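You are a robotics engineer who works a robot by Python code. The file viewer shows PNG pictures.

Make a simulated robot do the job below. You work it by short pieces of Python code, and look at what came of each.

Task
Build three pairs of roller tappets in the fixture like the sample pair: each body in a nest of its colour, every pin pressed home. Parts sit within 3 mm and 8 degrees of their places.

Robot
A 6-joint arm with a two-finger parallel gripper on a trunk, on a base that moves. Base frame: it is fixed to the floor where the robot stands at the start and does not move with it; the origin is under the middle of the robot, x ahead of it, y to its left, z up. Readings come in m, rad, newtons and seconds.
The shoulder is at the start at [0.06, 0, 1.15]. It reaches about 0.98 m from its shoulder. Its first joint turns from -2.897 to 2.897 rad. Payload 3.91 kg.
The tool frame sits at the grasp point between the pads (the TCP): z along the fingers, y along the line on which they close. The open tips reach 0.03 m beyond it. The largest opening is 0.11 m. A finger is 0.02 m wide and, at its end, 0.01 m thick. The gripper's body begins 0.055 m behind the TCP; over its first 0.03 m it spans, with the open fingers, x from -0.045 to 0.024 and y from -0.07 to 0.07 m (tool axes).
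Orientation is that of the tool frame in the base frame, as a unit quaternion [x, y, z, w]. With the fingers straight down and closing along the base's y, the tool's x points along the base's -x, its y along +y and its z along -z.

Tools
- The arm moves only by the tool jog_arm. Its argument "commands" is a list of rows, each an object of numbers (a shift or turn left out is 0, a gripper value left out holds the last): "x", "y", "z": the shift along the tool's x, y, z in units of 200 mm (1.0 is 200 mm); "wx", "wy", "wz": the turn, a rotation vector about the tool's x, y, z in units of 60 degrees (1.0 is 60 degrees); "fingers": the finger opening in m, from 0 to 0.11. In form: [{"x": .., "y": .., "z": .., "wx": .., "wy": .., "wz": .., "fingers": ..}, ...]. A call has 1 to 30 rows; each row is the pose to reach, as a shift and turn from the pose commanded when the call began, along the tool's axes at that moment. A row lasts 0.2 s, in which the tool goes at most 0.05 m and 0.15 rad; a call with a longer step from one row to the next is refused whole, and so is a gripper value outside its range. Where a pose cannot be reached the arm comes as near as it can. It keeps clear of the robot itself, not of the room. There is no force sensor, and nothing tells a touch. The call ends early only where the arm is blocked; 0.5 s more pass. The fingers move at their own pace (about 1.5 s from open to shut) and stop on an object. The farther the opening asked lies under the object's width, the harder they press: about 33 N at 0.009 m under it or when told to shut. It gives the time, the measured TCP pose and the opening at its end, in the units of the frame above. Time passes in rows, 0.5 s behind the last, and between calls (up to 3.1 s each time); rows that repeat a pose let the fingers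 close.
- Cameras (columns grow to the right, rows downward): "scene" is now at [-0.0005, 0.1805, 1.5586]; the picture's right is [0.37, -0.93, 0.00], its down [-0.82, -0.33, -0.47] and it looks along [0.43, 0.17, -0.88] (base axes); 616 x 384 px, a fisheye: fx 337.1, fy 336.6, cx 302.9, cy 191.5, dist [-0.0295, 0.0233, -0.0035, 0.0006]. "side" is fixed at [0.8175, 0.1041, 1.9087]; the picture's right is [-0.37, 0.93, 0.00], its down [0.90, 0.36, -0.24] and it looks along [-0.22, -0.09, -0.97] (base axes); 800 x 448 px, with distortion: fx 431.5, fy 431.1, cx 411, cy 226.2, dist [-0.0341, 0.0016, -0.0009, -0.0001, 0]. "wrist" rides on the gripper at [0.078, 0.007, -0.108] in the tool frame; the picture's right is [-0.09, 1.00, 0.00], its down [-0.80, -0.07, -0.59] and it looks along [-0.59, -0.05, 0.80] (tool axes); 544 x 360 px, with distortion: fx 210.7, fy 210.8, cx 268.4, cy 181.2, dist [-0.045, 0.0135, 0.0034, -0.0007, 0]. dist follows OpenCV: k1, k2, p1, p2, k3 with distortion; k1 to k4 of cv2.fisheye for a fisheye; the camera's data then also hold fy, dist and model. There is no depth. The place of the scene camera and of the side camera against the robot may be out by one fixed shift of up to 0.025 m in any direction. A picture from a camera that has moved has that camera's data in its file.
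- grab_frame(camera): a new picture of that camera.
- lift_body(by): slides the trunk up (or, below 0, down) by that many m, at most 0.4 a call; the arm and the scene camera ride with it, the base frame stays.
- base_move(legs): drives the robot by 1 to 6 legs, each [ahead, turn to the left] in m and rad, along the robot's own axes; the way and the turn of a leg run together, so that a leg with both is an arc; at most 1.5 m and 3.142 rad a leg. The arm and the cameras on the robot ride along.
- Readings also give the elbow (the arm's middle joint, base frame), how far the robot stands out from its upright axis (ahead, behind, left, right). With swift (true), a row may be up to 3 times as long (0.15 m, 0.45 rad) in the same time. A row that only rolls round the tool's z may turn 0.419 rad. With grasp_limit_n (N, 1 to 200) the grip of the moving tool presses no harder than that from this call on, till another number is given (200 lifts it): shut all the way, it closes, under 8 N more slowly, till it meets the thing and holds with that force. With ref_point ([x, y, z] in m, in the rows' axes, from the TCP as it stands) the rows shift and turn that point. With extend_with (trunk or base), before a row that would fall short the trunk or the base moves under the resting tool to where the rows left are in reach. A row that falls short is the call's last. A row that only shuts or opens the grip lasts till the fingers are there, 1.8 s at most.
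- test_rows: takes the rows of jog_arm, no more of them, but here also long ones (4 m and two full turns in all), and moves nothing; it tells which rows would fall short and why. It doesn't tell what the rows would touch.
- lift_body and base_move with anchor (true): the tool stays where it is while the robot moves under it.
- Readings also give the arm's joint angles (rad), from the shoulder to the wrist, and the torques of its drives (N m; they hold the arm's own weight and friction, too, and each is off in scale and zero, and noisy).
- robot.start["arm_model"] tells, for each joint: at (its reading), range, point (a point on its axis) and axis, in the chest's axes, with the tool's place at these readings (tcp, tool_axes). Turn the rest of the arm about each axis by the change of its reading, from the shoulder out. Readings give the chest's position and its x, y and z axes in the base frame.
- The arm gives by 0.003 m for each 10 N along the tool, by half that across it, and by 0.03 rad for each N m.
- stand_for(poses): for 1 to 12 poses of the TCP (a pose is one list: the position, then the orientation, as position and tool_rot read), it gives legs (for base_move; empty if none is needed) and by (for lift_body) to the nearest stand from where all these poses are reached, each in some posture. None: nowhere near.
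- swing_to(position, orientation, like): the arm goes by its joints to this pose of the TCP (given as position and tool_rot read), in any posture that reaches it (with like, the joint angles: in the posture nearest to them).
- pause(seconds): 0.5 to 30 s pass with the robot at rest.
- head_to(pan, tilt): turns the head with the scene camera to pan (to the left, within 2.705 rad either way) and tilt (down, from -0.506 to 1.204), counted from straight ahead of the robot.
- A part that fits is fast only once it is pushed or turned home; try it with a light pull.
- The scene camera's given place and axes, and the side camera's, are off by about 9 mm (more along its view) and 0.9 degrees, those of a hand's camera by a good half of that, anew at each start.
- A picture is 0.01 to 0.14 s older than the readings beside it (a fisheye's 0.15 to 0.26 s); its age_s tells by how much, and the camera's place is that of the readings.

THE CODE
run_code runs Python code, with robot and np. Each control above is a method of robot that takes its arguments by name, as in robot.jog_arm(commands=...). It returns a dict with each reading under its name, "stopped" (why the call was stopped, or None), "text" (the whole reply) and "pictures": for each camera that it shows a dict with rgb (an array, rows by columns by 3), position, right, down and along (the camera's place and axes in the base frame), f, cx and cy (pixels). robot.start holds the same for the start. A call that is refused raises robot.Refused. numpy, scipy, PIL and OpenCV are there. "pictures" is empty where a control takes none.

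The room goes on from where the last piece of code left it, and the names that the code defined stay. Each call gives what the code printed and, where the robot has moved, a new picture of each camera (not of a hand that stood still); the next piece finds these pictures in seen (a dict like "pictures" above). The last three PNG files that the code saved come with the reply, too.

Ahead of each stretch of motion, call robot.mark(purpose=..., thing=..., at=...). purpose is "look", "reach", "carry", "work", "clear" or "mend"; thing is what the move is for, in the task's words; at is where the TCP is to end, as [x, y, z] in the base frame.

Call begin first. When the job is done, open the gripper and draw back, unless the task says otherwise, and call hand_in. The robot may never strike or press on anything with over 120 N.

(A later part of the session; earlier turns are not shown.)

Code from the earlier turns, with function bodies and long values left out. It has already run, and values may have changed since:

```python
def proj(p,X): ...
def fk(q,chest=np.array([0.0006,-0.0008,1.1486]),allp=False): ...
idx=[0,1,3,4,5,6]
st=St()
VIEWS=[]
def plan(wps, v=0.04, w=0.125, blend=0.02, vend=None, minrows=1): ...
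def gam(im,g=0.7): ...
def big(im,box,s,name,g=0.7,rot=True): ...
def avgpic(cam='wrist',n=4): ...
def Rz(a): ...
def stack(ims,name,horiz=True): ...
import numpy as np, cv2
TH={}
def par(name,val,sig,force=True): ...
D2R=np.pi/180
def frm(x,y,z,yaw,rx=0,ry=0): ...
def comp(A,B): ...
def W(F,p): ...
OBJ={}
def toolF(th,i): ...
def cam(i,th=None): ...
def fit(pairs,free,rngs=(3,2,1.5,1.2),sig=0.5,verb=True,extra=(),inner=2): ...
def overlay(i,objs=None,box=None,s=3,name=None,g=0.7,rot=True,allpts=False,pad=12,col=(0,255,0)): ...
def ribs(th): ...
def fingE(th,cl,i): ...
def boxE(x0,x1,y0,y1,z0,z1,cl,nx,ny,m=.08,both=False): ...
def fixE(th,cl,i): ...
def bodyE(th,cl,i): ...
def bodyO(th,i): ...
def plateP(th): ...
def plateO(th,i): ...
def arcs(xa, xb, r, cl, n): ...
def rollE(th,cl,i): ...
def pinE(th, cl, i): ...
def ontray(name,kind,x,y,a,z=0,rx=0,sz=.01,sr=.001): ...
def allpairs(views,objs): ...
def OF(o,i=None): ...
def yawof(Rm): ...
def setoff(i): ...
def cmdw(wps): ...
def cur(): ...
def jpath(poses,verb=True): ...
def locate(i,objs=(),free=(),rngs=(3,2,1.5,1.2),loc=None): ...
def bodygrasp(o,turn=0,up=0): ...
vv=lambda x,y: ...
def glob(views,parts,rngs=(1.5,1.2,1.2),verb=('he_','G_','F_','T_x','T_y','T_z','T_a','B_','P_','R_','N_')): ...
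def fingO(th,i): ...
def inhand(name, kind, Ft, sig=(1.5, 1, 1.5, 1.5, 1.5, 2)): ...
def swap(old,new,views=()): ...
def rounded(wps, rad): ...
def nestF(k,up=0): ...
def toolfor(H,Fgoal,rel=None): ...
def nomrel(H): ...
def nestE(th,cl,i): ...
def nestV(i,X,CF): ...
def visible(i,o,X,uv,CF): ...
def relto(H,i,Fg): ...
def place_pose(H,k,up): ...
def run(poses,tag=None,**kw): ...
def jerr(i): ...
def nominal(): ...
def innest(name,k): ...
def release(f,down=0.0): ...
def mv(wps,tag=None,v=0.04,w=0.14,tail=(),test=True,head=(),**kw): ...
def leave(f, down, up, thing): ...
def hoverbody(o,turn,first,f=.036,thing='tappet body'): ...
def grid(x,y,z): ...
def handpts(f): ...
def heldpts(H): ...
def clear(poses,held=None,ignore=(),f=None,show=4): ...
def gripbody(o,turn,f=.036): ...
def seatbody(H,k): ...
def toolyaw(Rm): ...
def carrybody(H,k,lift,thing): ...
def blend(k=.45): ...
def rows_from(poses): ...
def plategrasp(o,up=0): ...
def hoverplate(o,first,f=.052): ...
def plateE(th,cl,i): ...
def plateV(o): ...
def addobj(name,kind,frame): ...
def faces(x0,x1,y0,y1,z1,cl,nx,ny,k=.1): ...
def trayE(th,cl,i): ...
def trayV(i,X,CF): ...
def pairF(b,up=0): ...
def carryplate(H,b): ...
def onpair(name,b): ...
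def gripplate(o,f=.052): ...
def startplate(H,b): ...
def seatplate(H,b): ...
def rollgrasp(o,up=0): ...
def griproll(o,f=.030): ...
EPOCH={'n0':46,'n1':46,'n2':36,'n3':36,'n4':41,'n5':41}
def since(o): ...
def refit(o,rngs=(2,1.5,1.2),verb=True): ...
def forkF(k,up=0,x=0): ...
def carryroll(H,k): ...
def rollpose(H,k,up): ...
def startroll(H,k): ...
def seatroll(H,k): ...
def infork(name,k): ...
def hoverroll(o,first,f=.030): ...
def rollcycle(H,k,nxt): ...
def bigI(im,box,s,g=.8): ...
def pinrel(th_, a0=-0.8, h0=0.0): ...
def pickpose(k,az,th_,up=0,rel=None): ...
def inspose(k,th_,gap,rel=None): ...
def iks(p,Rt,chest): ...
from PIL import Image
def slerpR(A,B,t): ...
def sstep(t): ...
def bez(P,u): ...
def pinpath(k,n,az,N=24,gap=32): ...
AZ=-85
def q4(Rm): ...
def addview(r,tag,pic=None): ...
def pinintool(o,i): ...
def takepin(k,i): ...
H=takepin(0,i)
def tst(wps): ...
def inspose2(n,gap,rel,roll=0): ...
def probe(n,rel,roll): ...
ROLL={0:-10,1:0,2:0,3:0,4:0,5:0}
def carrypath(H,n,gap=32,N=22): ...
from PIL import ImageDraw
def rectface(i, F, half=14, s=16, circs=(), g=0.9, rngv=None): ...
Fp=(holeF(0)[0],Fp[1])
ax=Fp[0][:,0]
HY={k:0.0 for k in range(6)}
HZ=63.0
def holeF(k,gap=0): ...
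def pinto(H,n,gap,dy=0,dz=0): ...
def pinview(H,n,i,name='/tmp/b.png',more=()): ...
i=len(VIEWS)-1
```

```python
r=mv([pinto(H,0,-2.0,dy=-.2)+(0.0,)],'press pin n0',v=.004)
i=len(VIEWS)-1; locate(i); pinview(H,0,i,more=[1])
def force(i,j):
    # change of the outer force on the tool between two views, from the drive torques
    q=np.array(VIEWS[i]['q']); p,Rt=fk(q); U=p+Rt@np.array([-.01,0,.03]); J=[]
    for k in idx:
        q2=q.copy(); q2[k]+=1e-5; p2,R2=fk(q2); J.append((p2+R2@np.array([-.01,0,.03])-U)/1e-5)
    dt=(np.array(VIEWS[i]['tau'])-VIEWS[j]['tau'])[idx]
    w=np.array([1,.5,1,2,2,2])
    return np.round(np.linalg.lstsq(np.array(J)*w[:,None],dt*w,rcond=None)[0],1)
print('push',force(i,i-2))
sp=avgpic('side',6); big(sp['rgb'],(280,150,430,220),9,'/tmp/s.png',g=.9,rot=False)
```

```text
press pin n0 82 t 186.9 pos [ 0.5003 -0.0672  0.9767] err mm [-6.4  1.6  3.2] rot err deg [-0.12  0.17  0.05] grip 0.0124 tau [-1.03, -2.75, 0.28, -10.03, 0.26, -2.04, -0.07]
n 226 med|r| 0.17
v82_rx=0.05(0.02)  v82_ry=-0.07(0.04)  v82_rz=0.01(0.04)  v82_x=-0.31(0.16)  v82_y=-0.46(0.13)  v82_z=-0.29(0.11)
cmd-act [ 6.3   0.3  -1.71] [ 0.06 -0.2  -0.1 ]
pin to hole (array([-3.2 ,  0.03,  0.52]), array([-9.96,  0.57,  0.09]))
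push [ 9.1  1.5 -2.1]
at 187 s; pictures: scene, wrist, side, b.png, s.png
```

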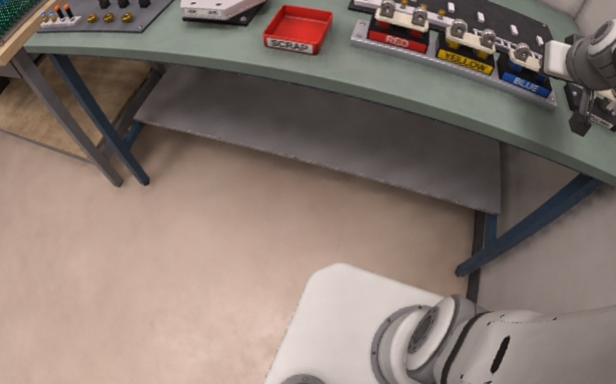

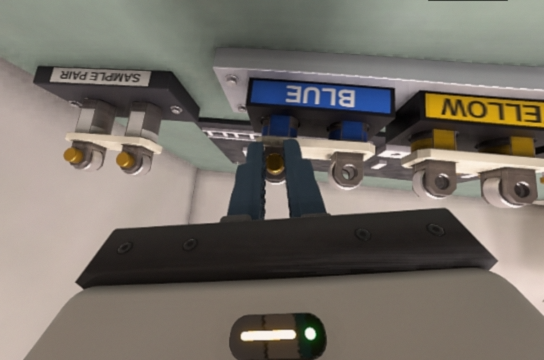

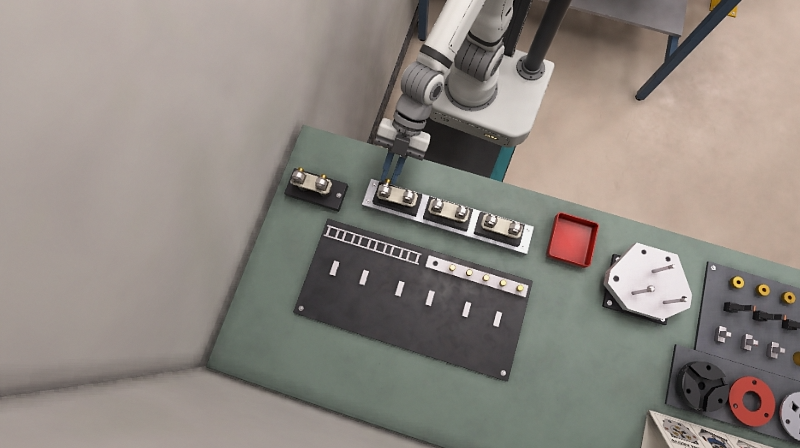

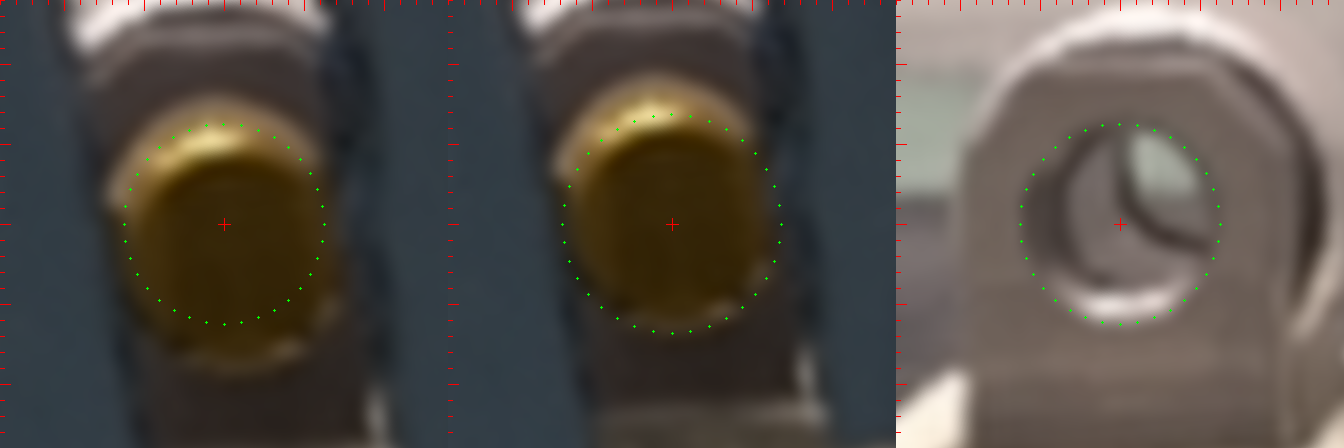

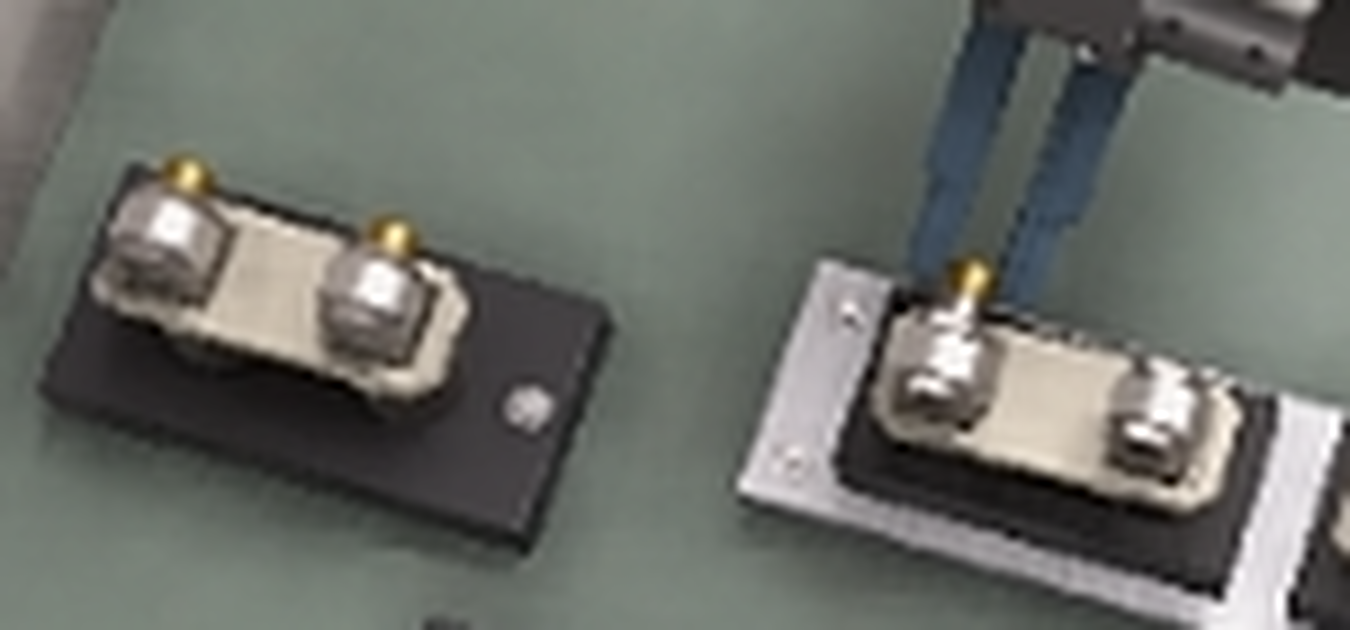

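```python
overlay(i,box=(225,70,395,215),s=7,name='/tmp/o.png')
big(VIEWS[i]['pic']['rgb'],(225,70,395,215),7,'/tmp/b.png',g=.6)
sc_=avgpic('scene',6); big(sc_['rgb'],(490,20,600,110),9,'/tmp/s.png',g=.8,rot=False)
for j in range(79,83): print(j,VIEWS[j]['tau'],VIEWS[j]['q'],np.round((VIEWS[j]['cp']-toolF(TH,j)[1])*1e3,1))
```

```text
79 [0.21, -4.54, 0.22, -8.69, 0.22, -1.01, -0.12] [0.222, -0.279, 0.0, 2.33, 0.326, 0.311, -0.648] [0.5 1.7 0.3]
80 [0.41, -4.21, -0.08, -8.81, 0.15, -1.03, -0.1] [0.204, -0.25, 0.0, 2.307, 0.297, 0.3, -0.614] [ 1.1  0.7 -1.1]
81 [-0.13, -3.9, -0.17, -7.67, 0.24, -0.82, -0.13] [0.197, -0.234, 0.0, 2.299, 0.288, 0.286, -0.6] [ 1.2  0.1 -0.9]
82 [-1.03, -2.75, 0.28, -10.03, 0.26, -2.04, -0.07] [0.187, -0.199, 0.0, 2.26, 0.244, 0.304, -0.553] [ 6.3  0.3 -1.7]
at 187 s; pictures: o.png, b.png, s.png
```

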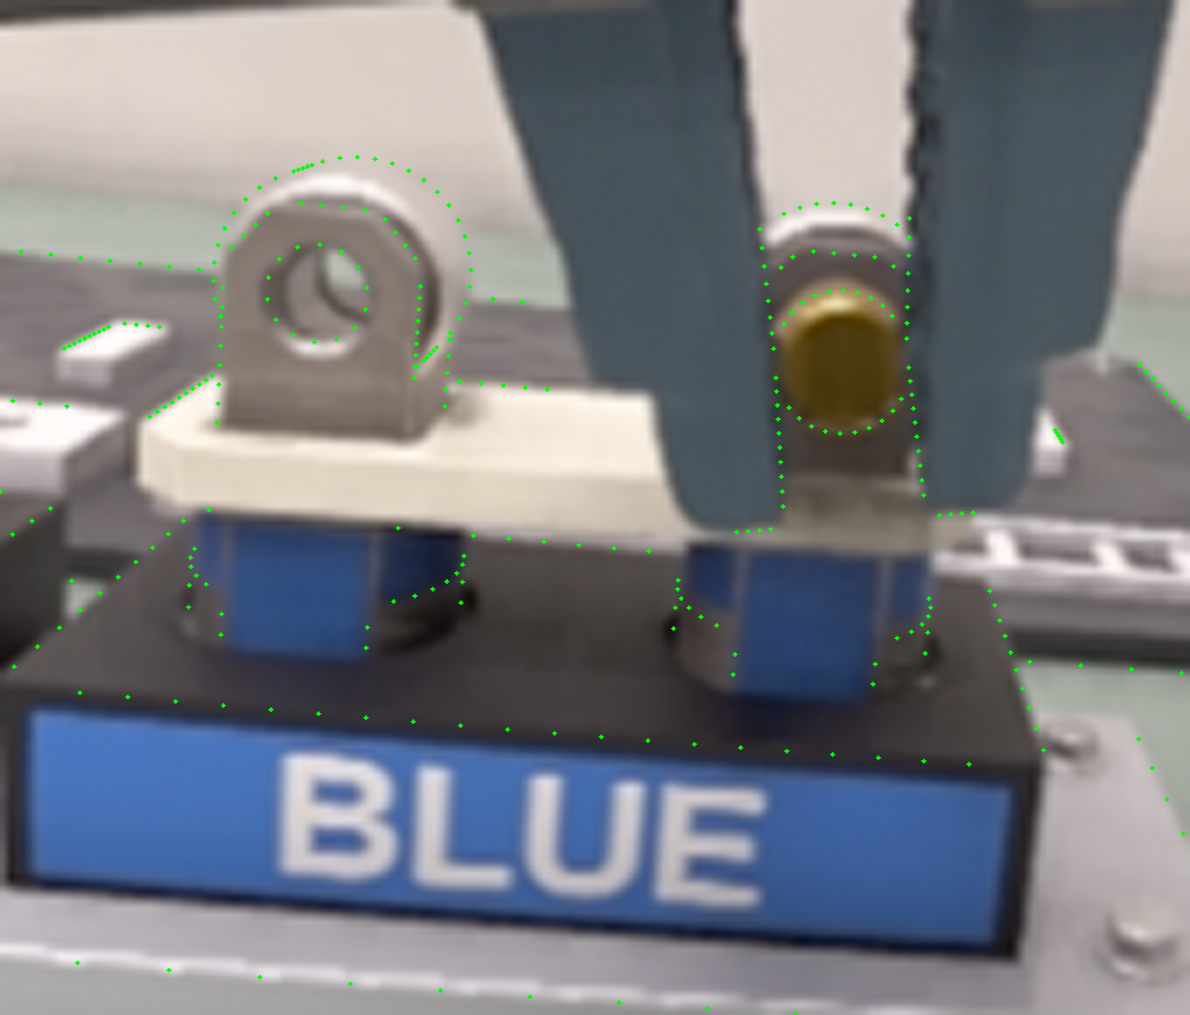

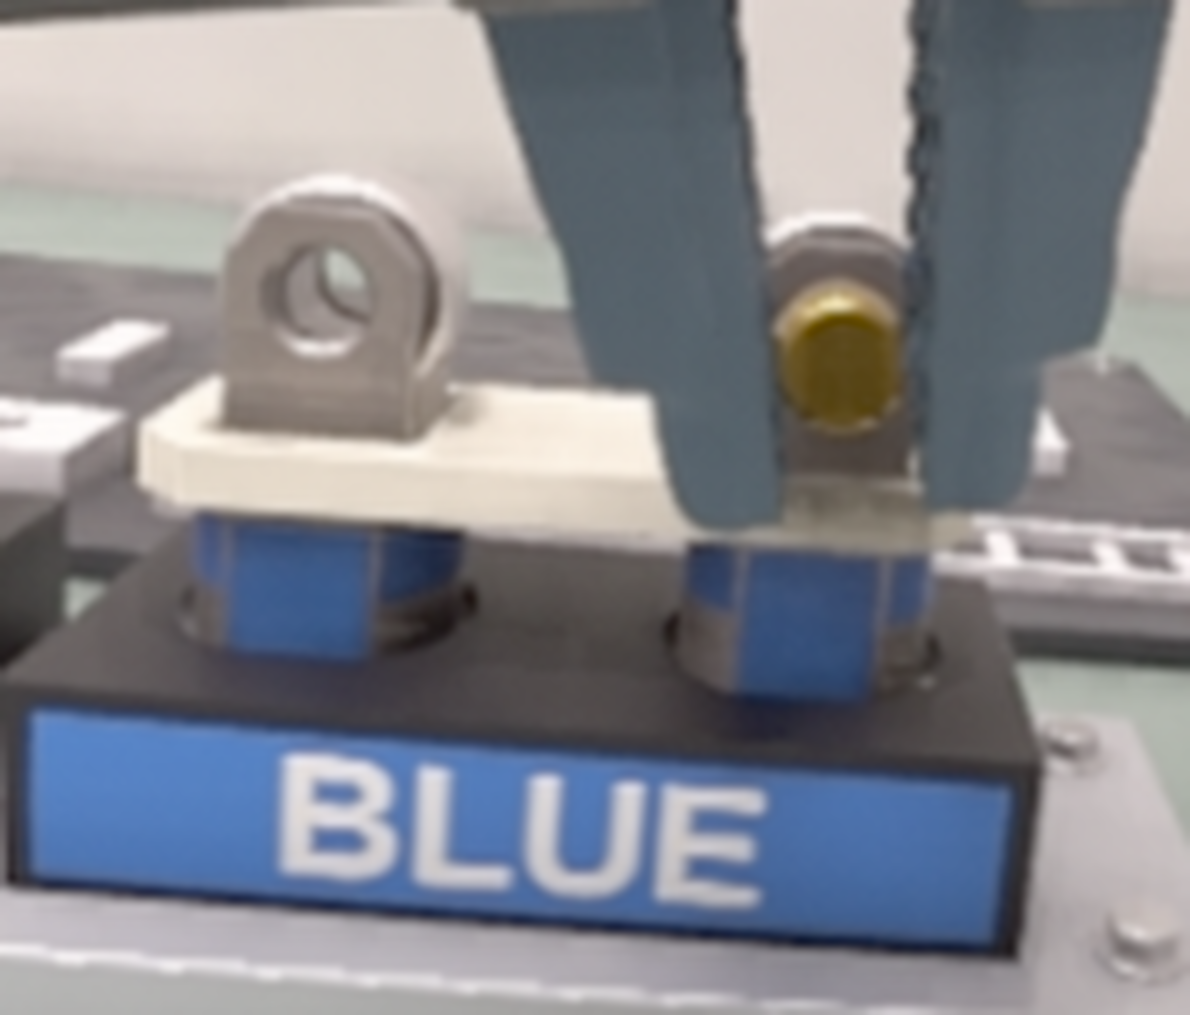

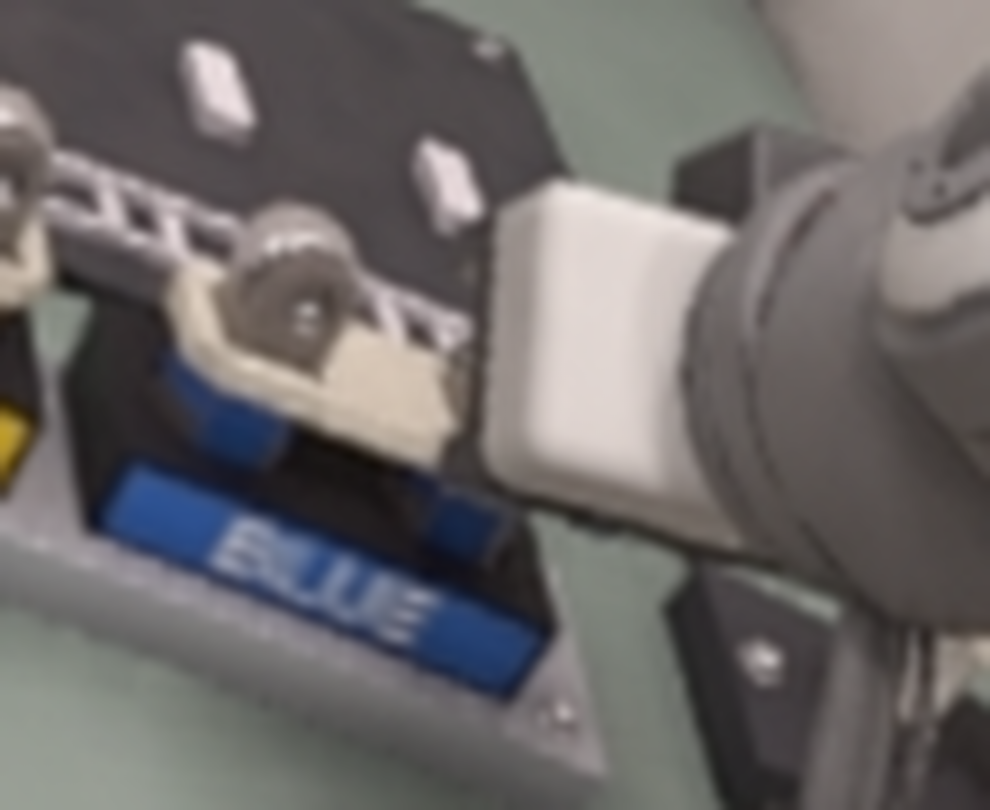

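```python
r=mv([pinto(H,0,-2.8,dz=.3)+(0.0,)],'press2 pin n0',v=.003)
i=len(VIEWS)-1; locate(i); pinview(H,0,i,more=[1])
print('push',force(i,80))
sp=avgpic('side',6); big(sp['rgb'],(280,150,430,220),9,'/tmp/s.png',g=.9,rot=False)
overlay(i,box=(225,70,395,215),s=7,name='/tmp/o.png')
```

```text
press2 pin n0 83 t 187.8 pos [ 0.5076 -0.0682  0.9752] err mm [-5.   0.1  2.2] rot err deg [-0.11  0.24  0.13] grip 0.0124 tau [-0.85, -2.23, -0.21, -10.62, 0.46, -2.08, -0.13]
n 227 med|r| 0.21
v83_rx=0.07(0.02)  v83_ry=-0.09(0.03)  v83_rz=-0.02(0.04)  v83_x=-0.39(0.15)  v83_y=-0.26(0.12)  v83_z=0.29(0.10)
cmd-act [ 5.63  0.31 -2.05] [ 0.07 -0.15 -0.12]
pin to hole (array([ 3.49, -0.06,  0.66]), array([-10.01,  -0.06,   0.02]))
push [10.4  1.2 -2.2]
at 188 s; pictures: scene, wrist, side, b.png, s.png, o.png
```

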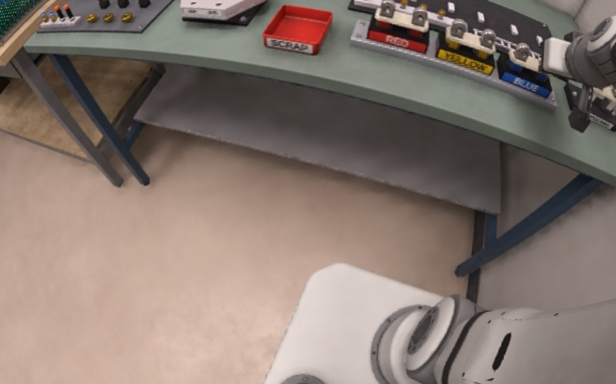

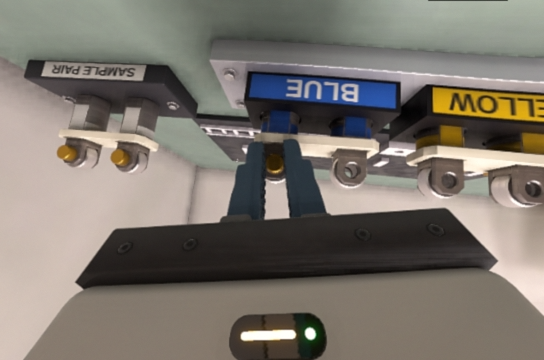

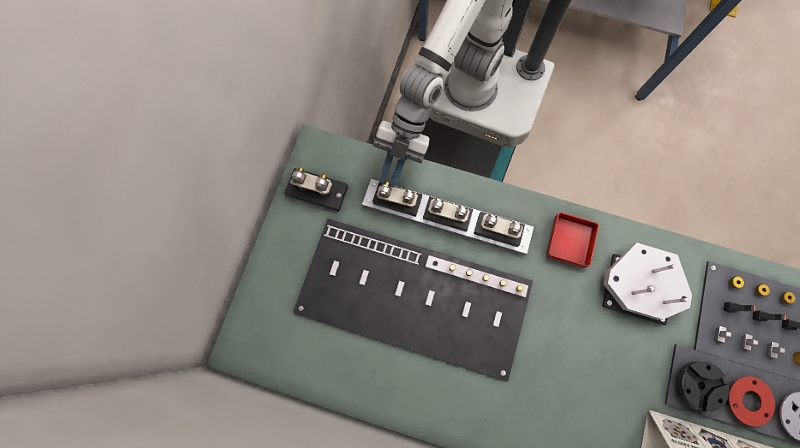

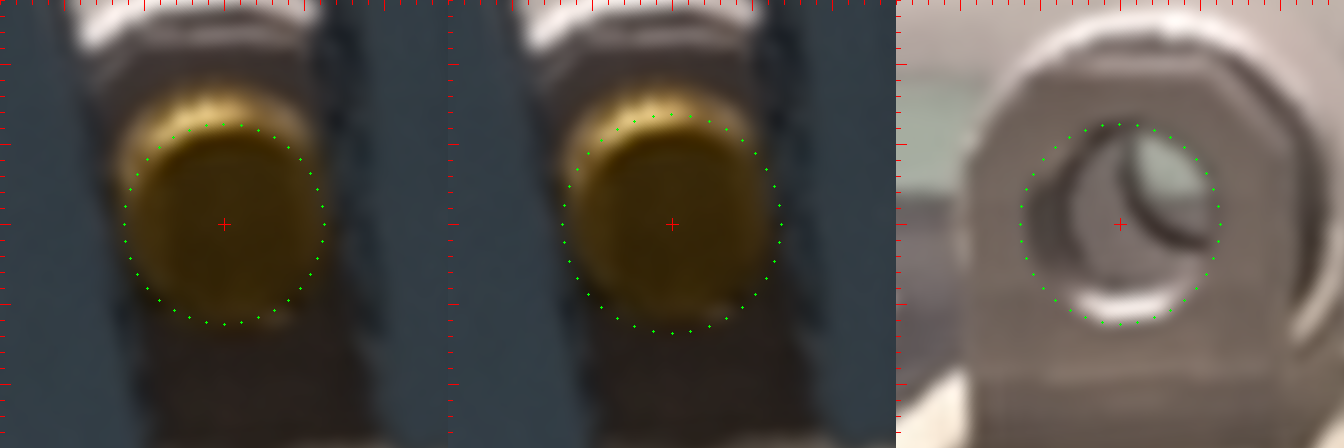

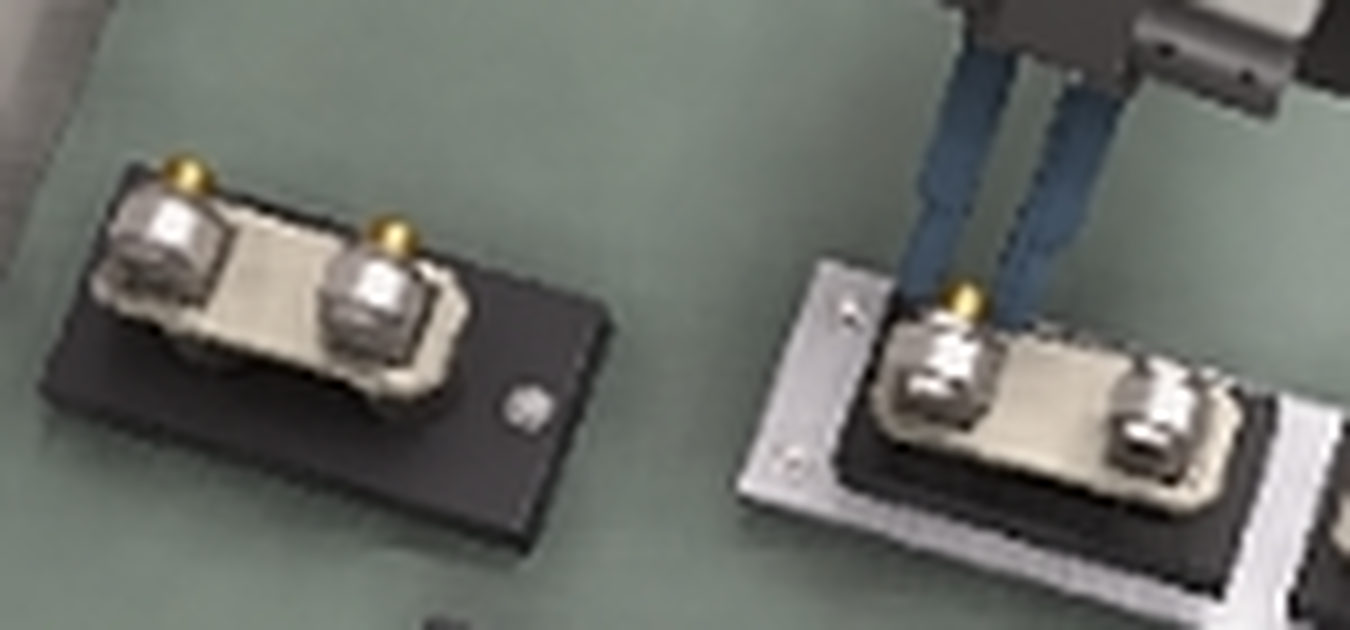

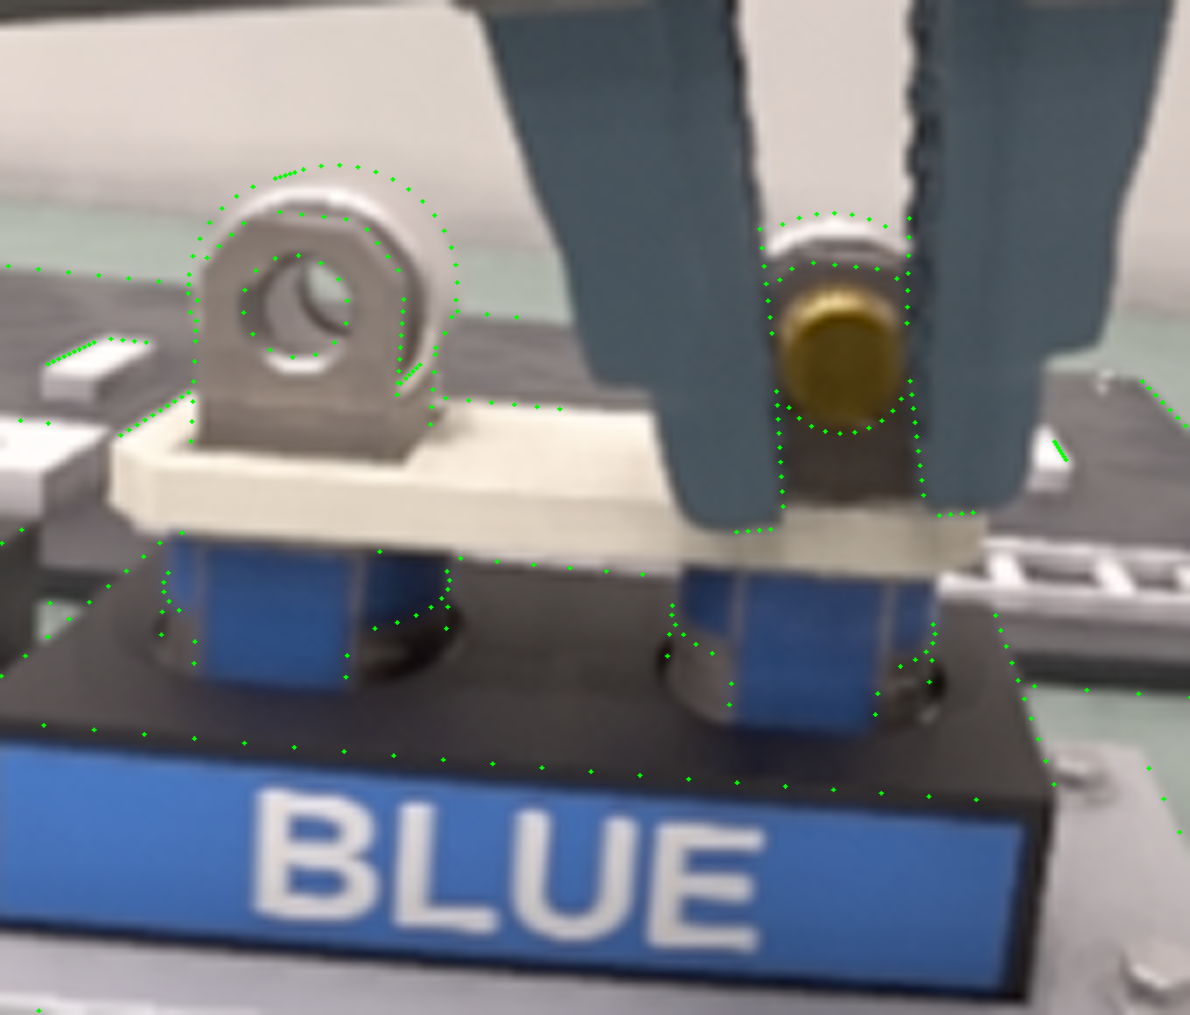

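```python
r=mv([pinto(H,0,-7.5,dz=.5)+(0.0,)],'press3 pin n0',v=.003)
i=len(VIEWS)-1; locate(i); pinview(H,0,i,more=[1])
print('push',force(i,80))
sp=avgpic('side',6); big(sp['rgb'],(280,150,430,220),9,'/tmp/s.png',g=.9,rot=False)
```

```text
press3 pin n0 84 t 188.6 pos [ 0.5079 -0.0685  0.9755] err mm [-8.7 -0.6  2.6] rot err deg [-0.16  0.19  0.25] grip 0.0124 tau [-1.11, -1.39, 0.31, -11.39, 0.33, -2.56, -0.01]
n 227 med|r| 0.21
v84_rx=0.07(0.02)  v84_ry=-0.11(0.04)  v84_rz=0.01(0.04)  v84_x=-0.49(0.15)  v84_y=0.10(0.12)  v84_z=0.41(0.11)
cmd-act [ 8.71  0.82 -2.05] [ 0.05 -0.14 -0.26]
pin to hole (array([ 4.39, -0.17,  0.5 ]), array([-9.98, -0.02,  0.14]))
push [14.6  1.  -3.1]
at 189 s; pictures: scene, wrist, side, b.png, s.png
```

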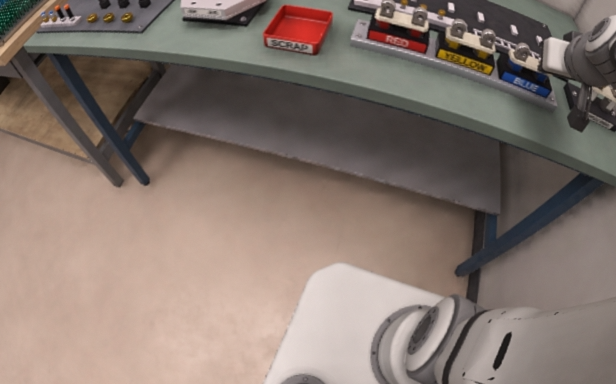

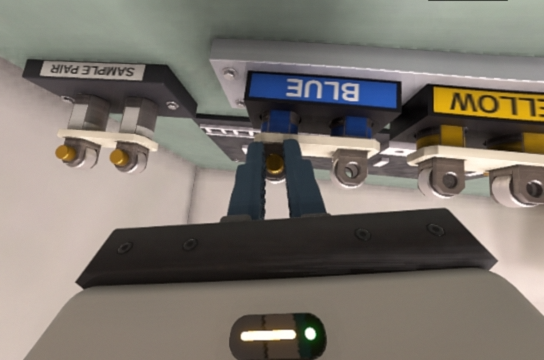

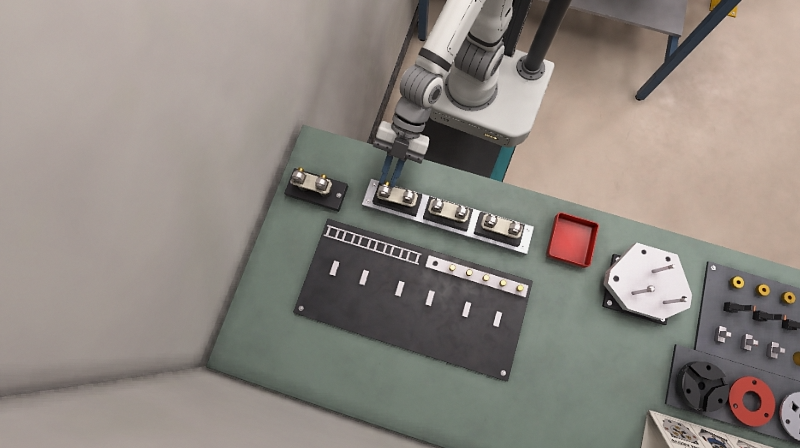

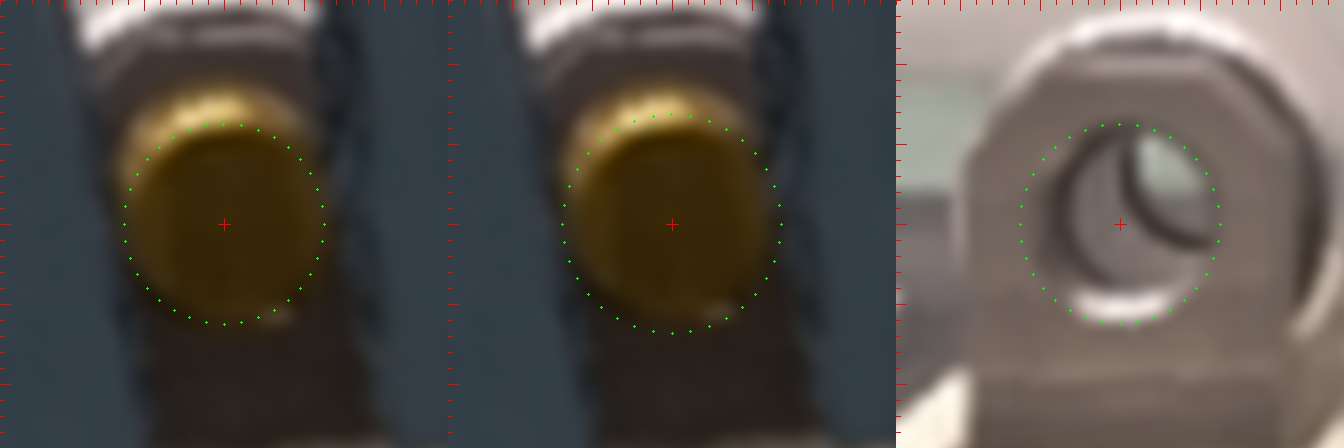

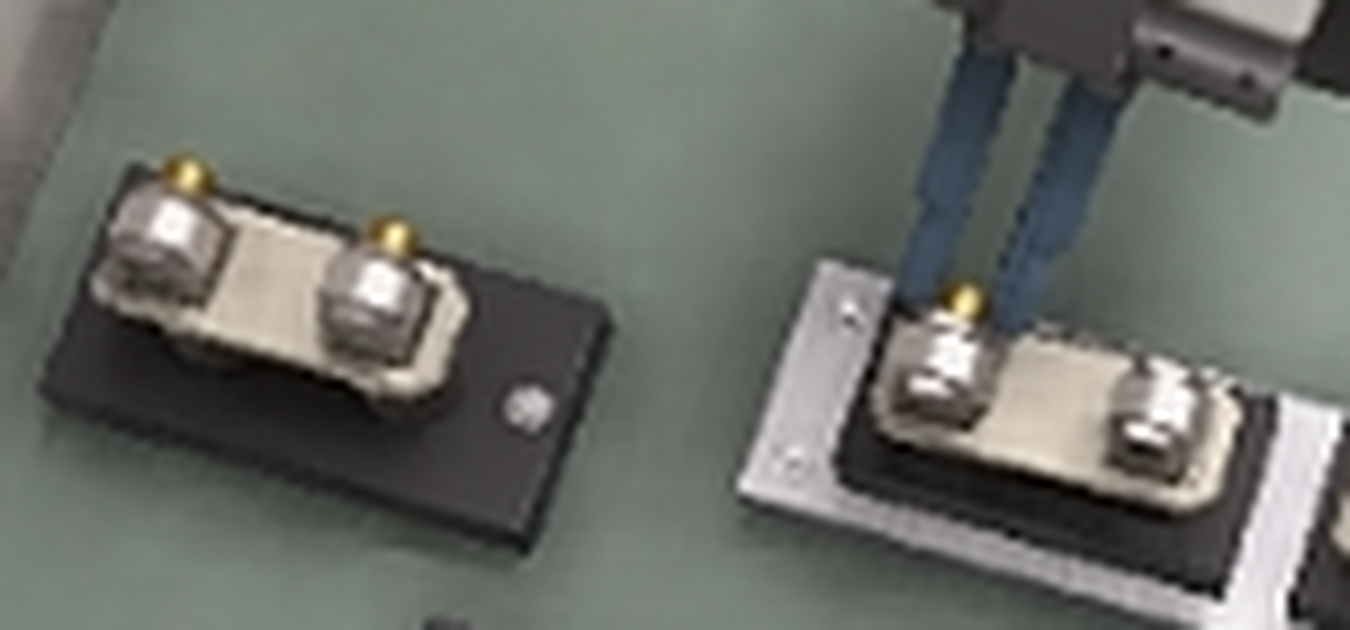

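```python
st.dp=np.array([.3,.4,-.7])/1e3
r=mv([pinto(H,0,6.0,dz=0)+(0.0,)],'pull pin n0',v=.005)
i=len(VIEWS)-1; locate(i); pinview(H,0,i,more=[1])
print('push',force(i,80))
sp=avgpic('side',6); big(sp['rgb'],(280,150,430,220),9,'/tmp/s.png',g=.9,rot=False)
overlay(i,box=(225,70,395,215),s=7,name='/tmp/o.png')
```

```text
pull pin n0 85 t 190.1 pos [ 0.4985 -0.0686  0.9741] err mm [0.7 0.4 0.4] rot err deg [-0.02 -0.55  0.25] grip 0.0123 tau [0.53, -5.21, -0.12, -5.55, -0.08, 0.33, -0.1]
n 224 med|r| 0.21
v85_rx=0.06(0.02)  v85_ry=-0.05(0.03)  v85_rz=-0.05(0.04)  v85_x=0.82(0.17)  v85_y=-0.06(0.13)  v85_z=-0.41(0.11)
cmd-act [-0.9   0.76  0.45] [ 0.06  0.53 -0.18]
pin to hole (array([-4.68, -0.52, -0.81]), array([-10.07,  -0.65,  -0.14]))
push [-9.5  0.9 -0.4]
at 190 s; pictures: scene, wrist, side, b.png, s.png, o.png
```

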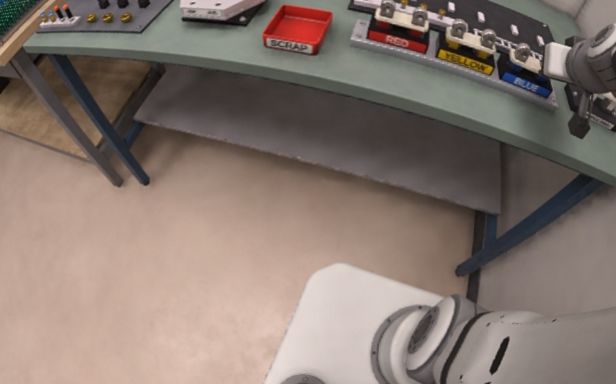

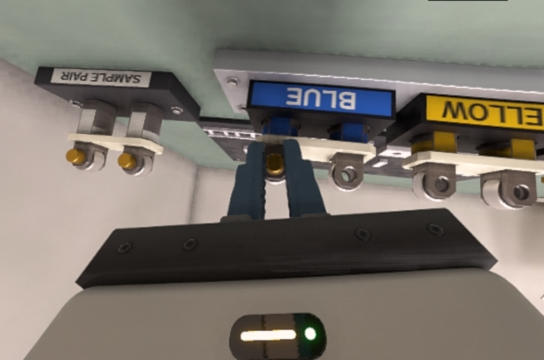

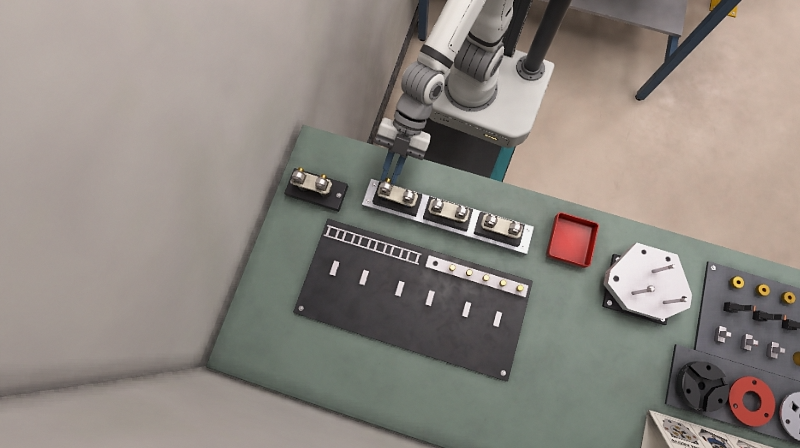

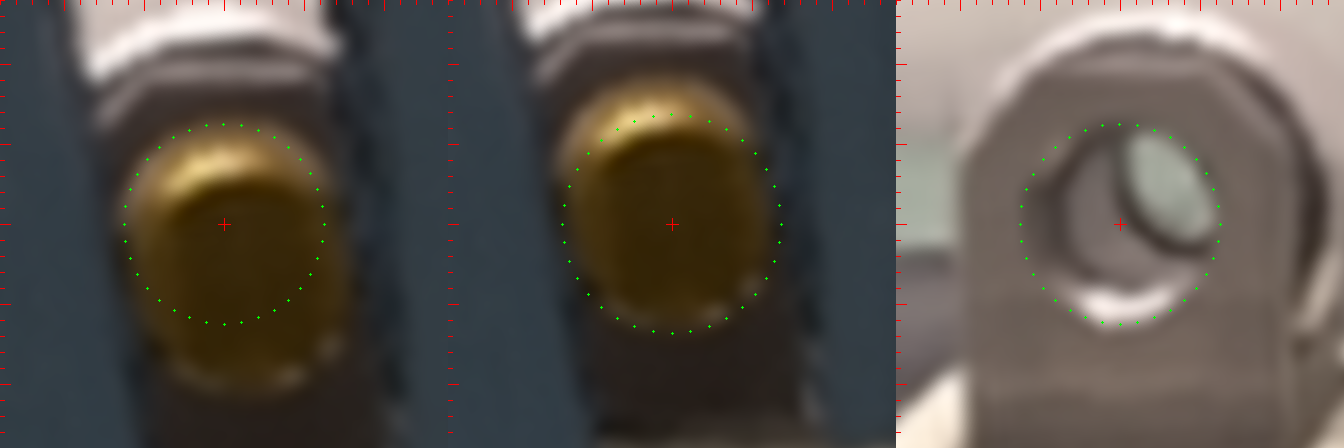

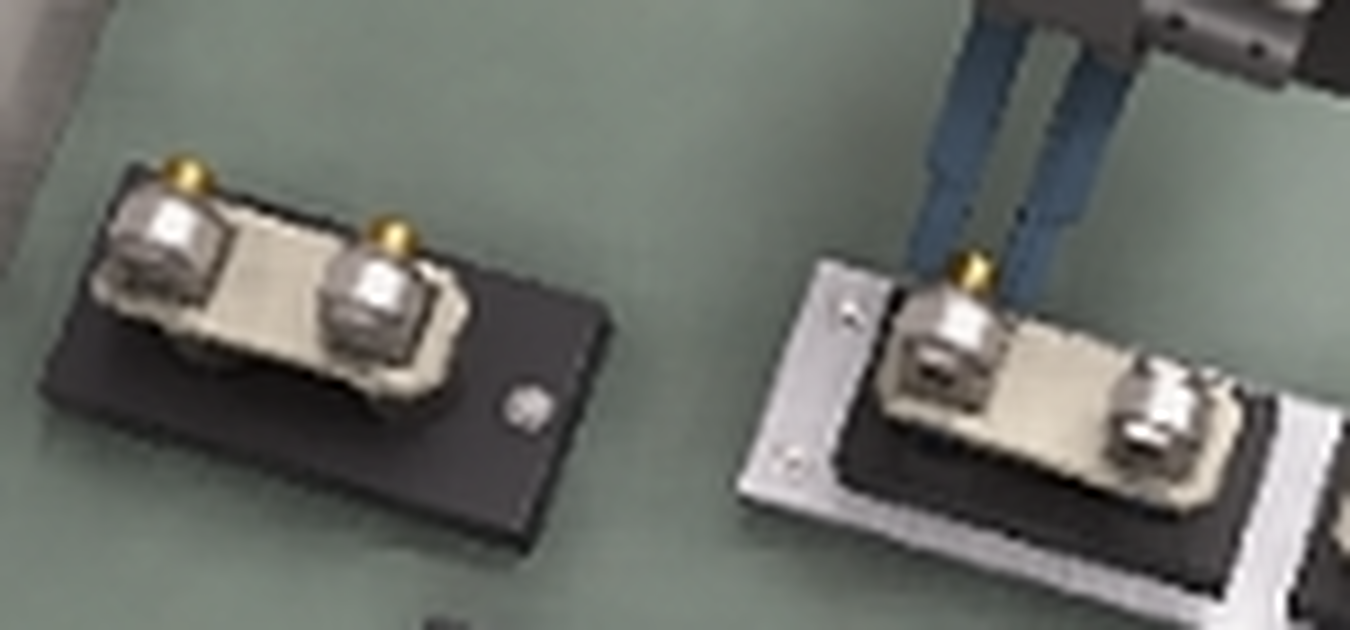

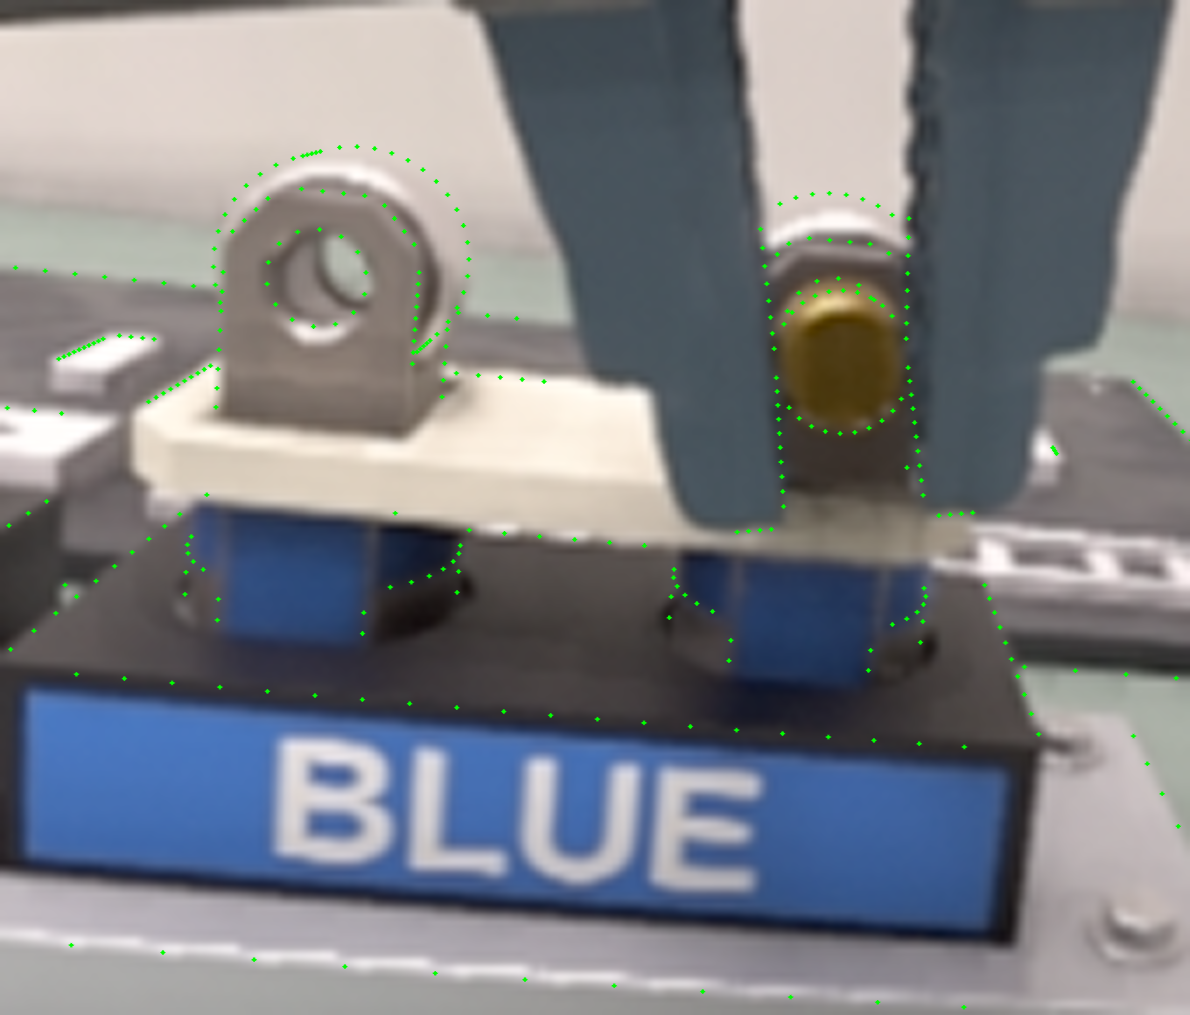

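```python
def inhole(name,n):
    for a,s_ in zip(('x','y','z'),(1.5,.4,.4)): par(name+'_'+a,0,s_)
    addobj(name,'pin',lambda th,i=None:comp(OBJ['n%d'%n]['frame'](th,i),frm(-th['B_nx']+th[name+'_x'],th[name+'_y'],62.6+th[name+'_z'],0)))
    EPOCH[name]=len(VIEWS)
REL=pinrel(45,-1.25,0)
def backpath(n,k,up=14,N=22,f=.026):
    Rc,pc=cur(); p1,R1=pickpose(k,AZ,45,up,REL); ax=holeF(n)[0][:,0]
    a=pc+Rc@REL[1]; b=p1+R1@REL[1]; a1=a-ax*.010+[0,0,.004]
    out=[(a1-Rc@REL[1],Rc,f,.014)]
    for u in np.linspace(0,1,N)[1:]:
        c=bez([a1,a1-ax*.035+[0,0,.02],a1-ax*.01+[0,0,.11],b+[0,0,.11],b],u); t=(u-.1)/.86
        Rm=slerpR(Rc,R1,np.clip(t,0,1)*.6+.4*sstep(t))
        out.append((c-Rm@REL[1],Rm,f,.04 if u<.95 else .014))
    return out
def letgo(H,n):
    st.dp=np.array([1.0,.5,-.3])/1e3; st.dR=np.eye(3)
    p,Rm=pinto(H,n,0.3,dz=-.2)
    robot.mark(purpose='clear',thing='pin',at=(p-holeF(n)[0][:,0]*.01+[0,0,.004]).tolist())
    mv([(p,Rm,0.0)],v=.006,tail=[.024])
    inhole('u%d'%n,n); swap(H,'u%d'%n)
def hoverpin(n,k):
    w=backpath(n,k); c=cmdw(w[:1]); st.dp=np.array([1.7,.9,-.6])/1e3; st.dR=np.eye(3)
    w[0]=(c[0][0]-st.dp,c[0][1])+w[0][2:]
    pl=plan(cmdw(w),.04,.14); jpath(pl); o=clear(pl[2:],show=4)
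    assert min(v[0] for v in o.values())>4
    robot.mark(purpose='reach',thing='pin',at=pickpose(k,AZ,45,0,REL)[0].tolist())
    mv(w,'hover pi%d'%k); i=len(VIEWS)-1; locate(i)
    fit(allpairs([i],['pi%d'%k]),['pi%d_*'%k],rngs=(2,1.5,1.2))
    overlay(i,box=(100,40,380,240),s=4,name='/tmp/o.png'); return i
letgo(H,0)
i=hoverpin(0,1)
sp=avgpic('side',6); big(sp['rgb'],(280,150,430,220),9,'/tmp/s.png',g=.9,rot=False)
```

```text
None None t 191.2 pos [ 0.5003 -0.0675  0.9743] err mm [-3.9  0.9  0.4] rot err deg [ 0.01 -0.07 -0.07] grip 0.0244 tau [0.31, -5.43, 0.12, -8.9, 0.2, -1.02, -0.13]
rows 21 ik err 0.0000 end [0.03 0.54 0.   1.37 0.79 1.41 1.25] max step [0.02 0.06 0.   0.09 0.12 0.15 0.24]
clear 19 [(('hand', 'pi1'), (8.1, 18)), (('hand', 'u0'), (10.7, 0)), (('hand', 'n0'), (12.1, 0)), (('hand', 'q0'), (16.3, 0))]
hover pi1 86 t 195.7 pos [0.6469 0.1252 0.9529] err mm [-1.5 -1.9  0.7] rot err deg [-0.15  0.07  0.12] grip 0.0258 tau [0.6, -20.67, -0.03, -8.28, 0.8, 0.04, -0.09]
n 232 med|r| 0.09
v86_rx=-0.02(0.04)  v86_ry=0.00(0.03)  v86_rz=-0.04(0.03)  v86_x=0.17(0.08)  v86_y=-0.12(0.08)  v86_z=-0.04(0.11)
cmd-act [1.49 2.3  0.29] [ 0.25 -0.04 -0.15]
n 36 med|r| 0.29
pi1_x=-0.14(0.12)  pi1_y=0.17(0.15)  pi1_z=0.01(0.10)
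at 196 s; pictures: scene, wrist, side, o.png, s.png
```

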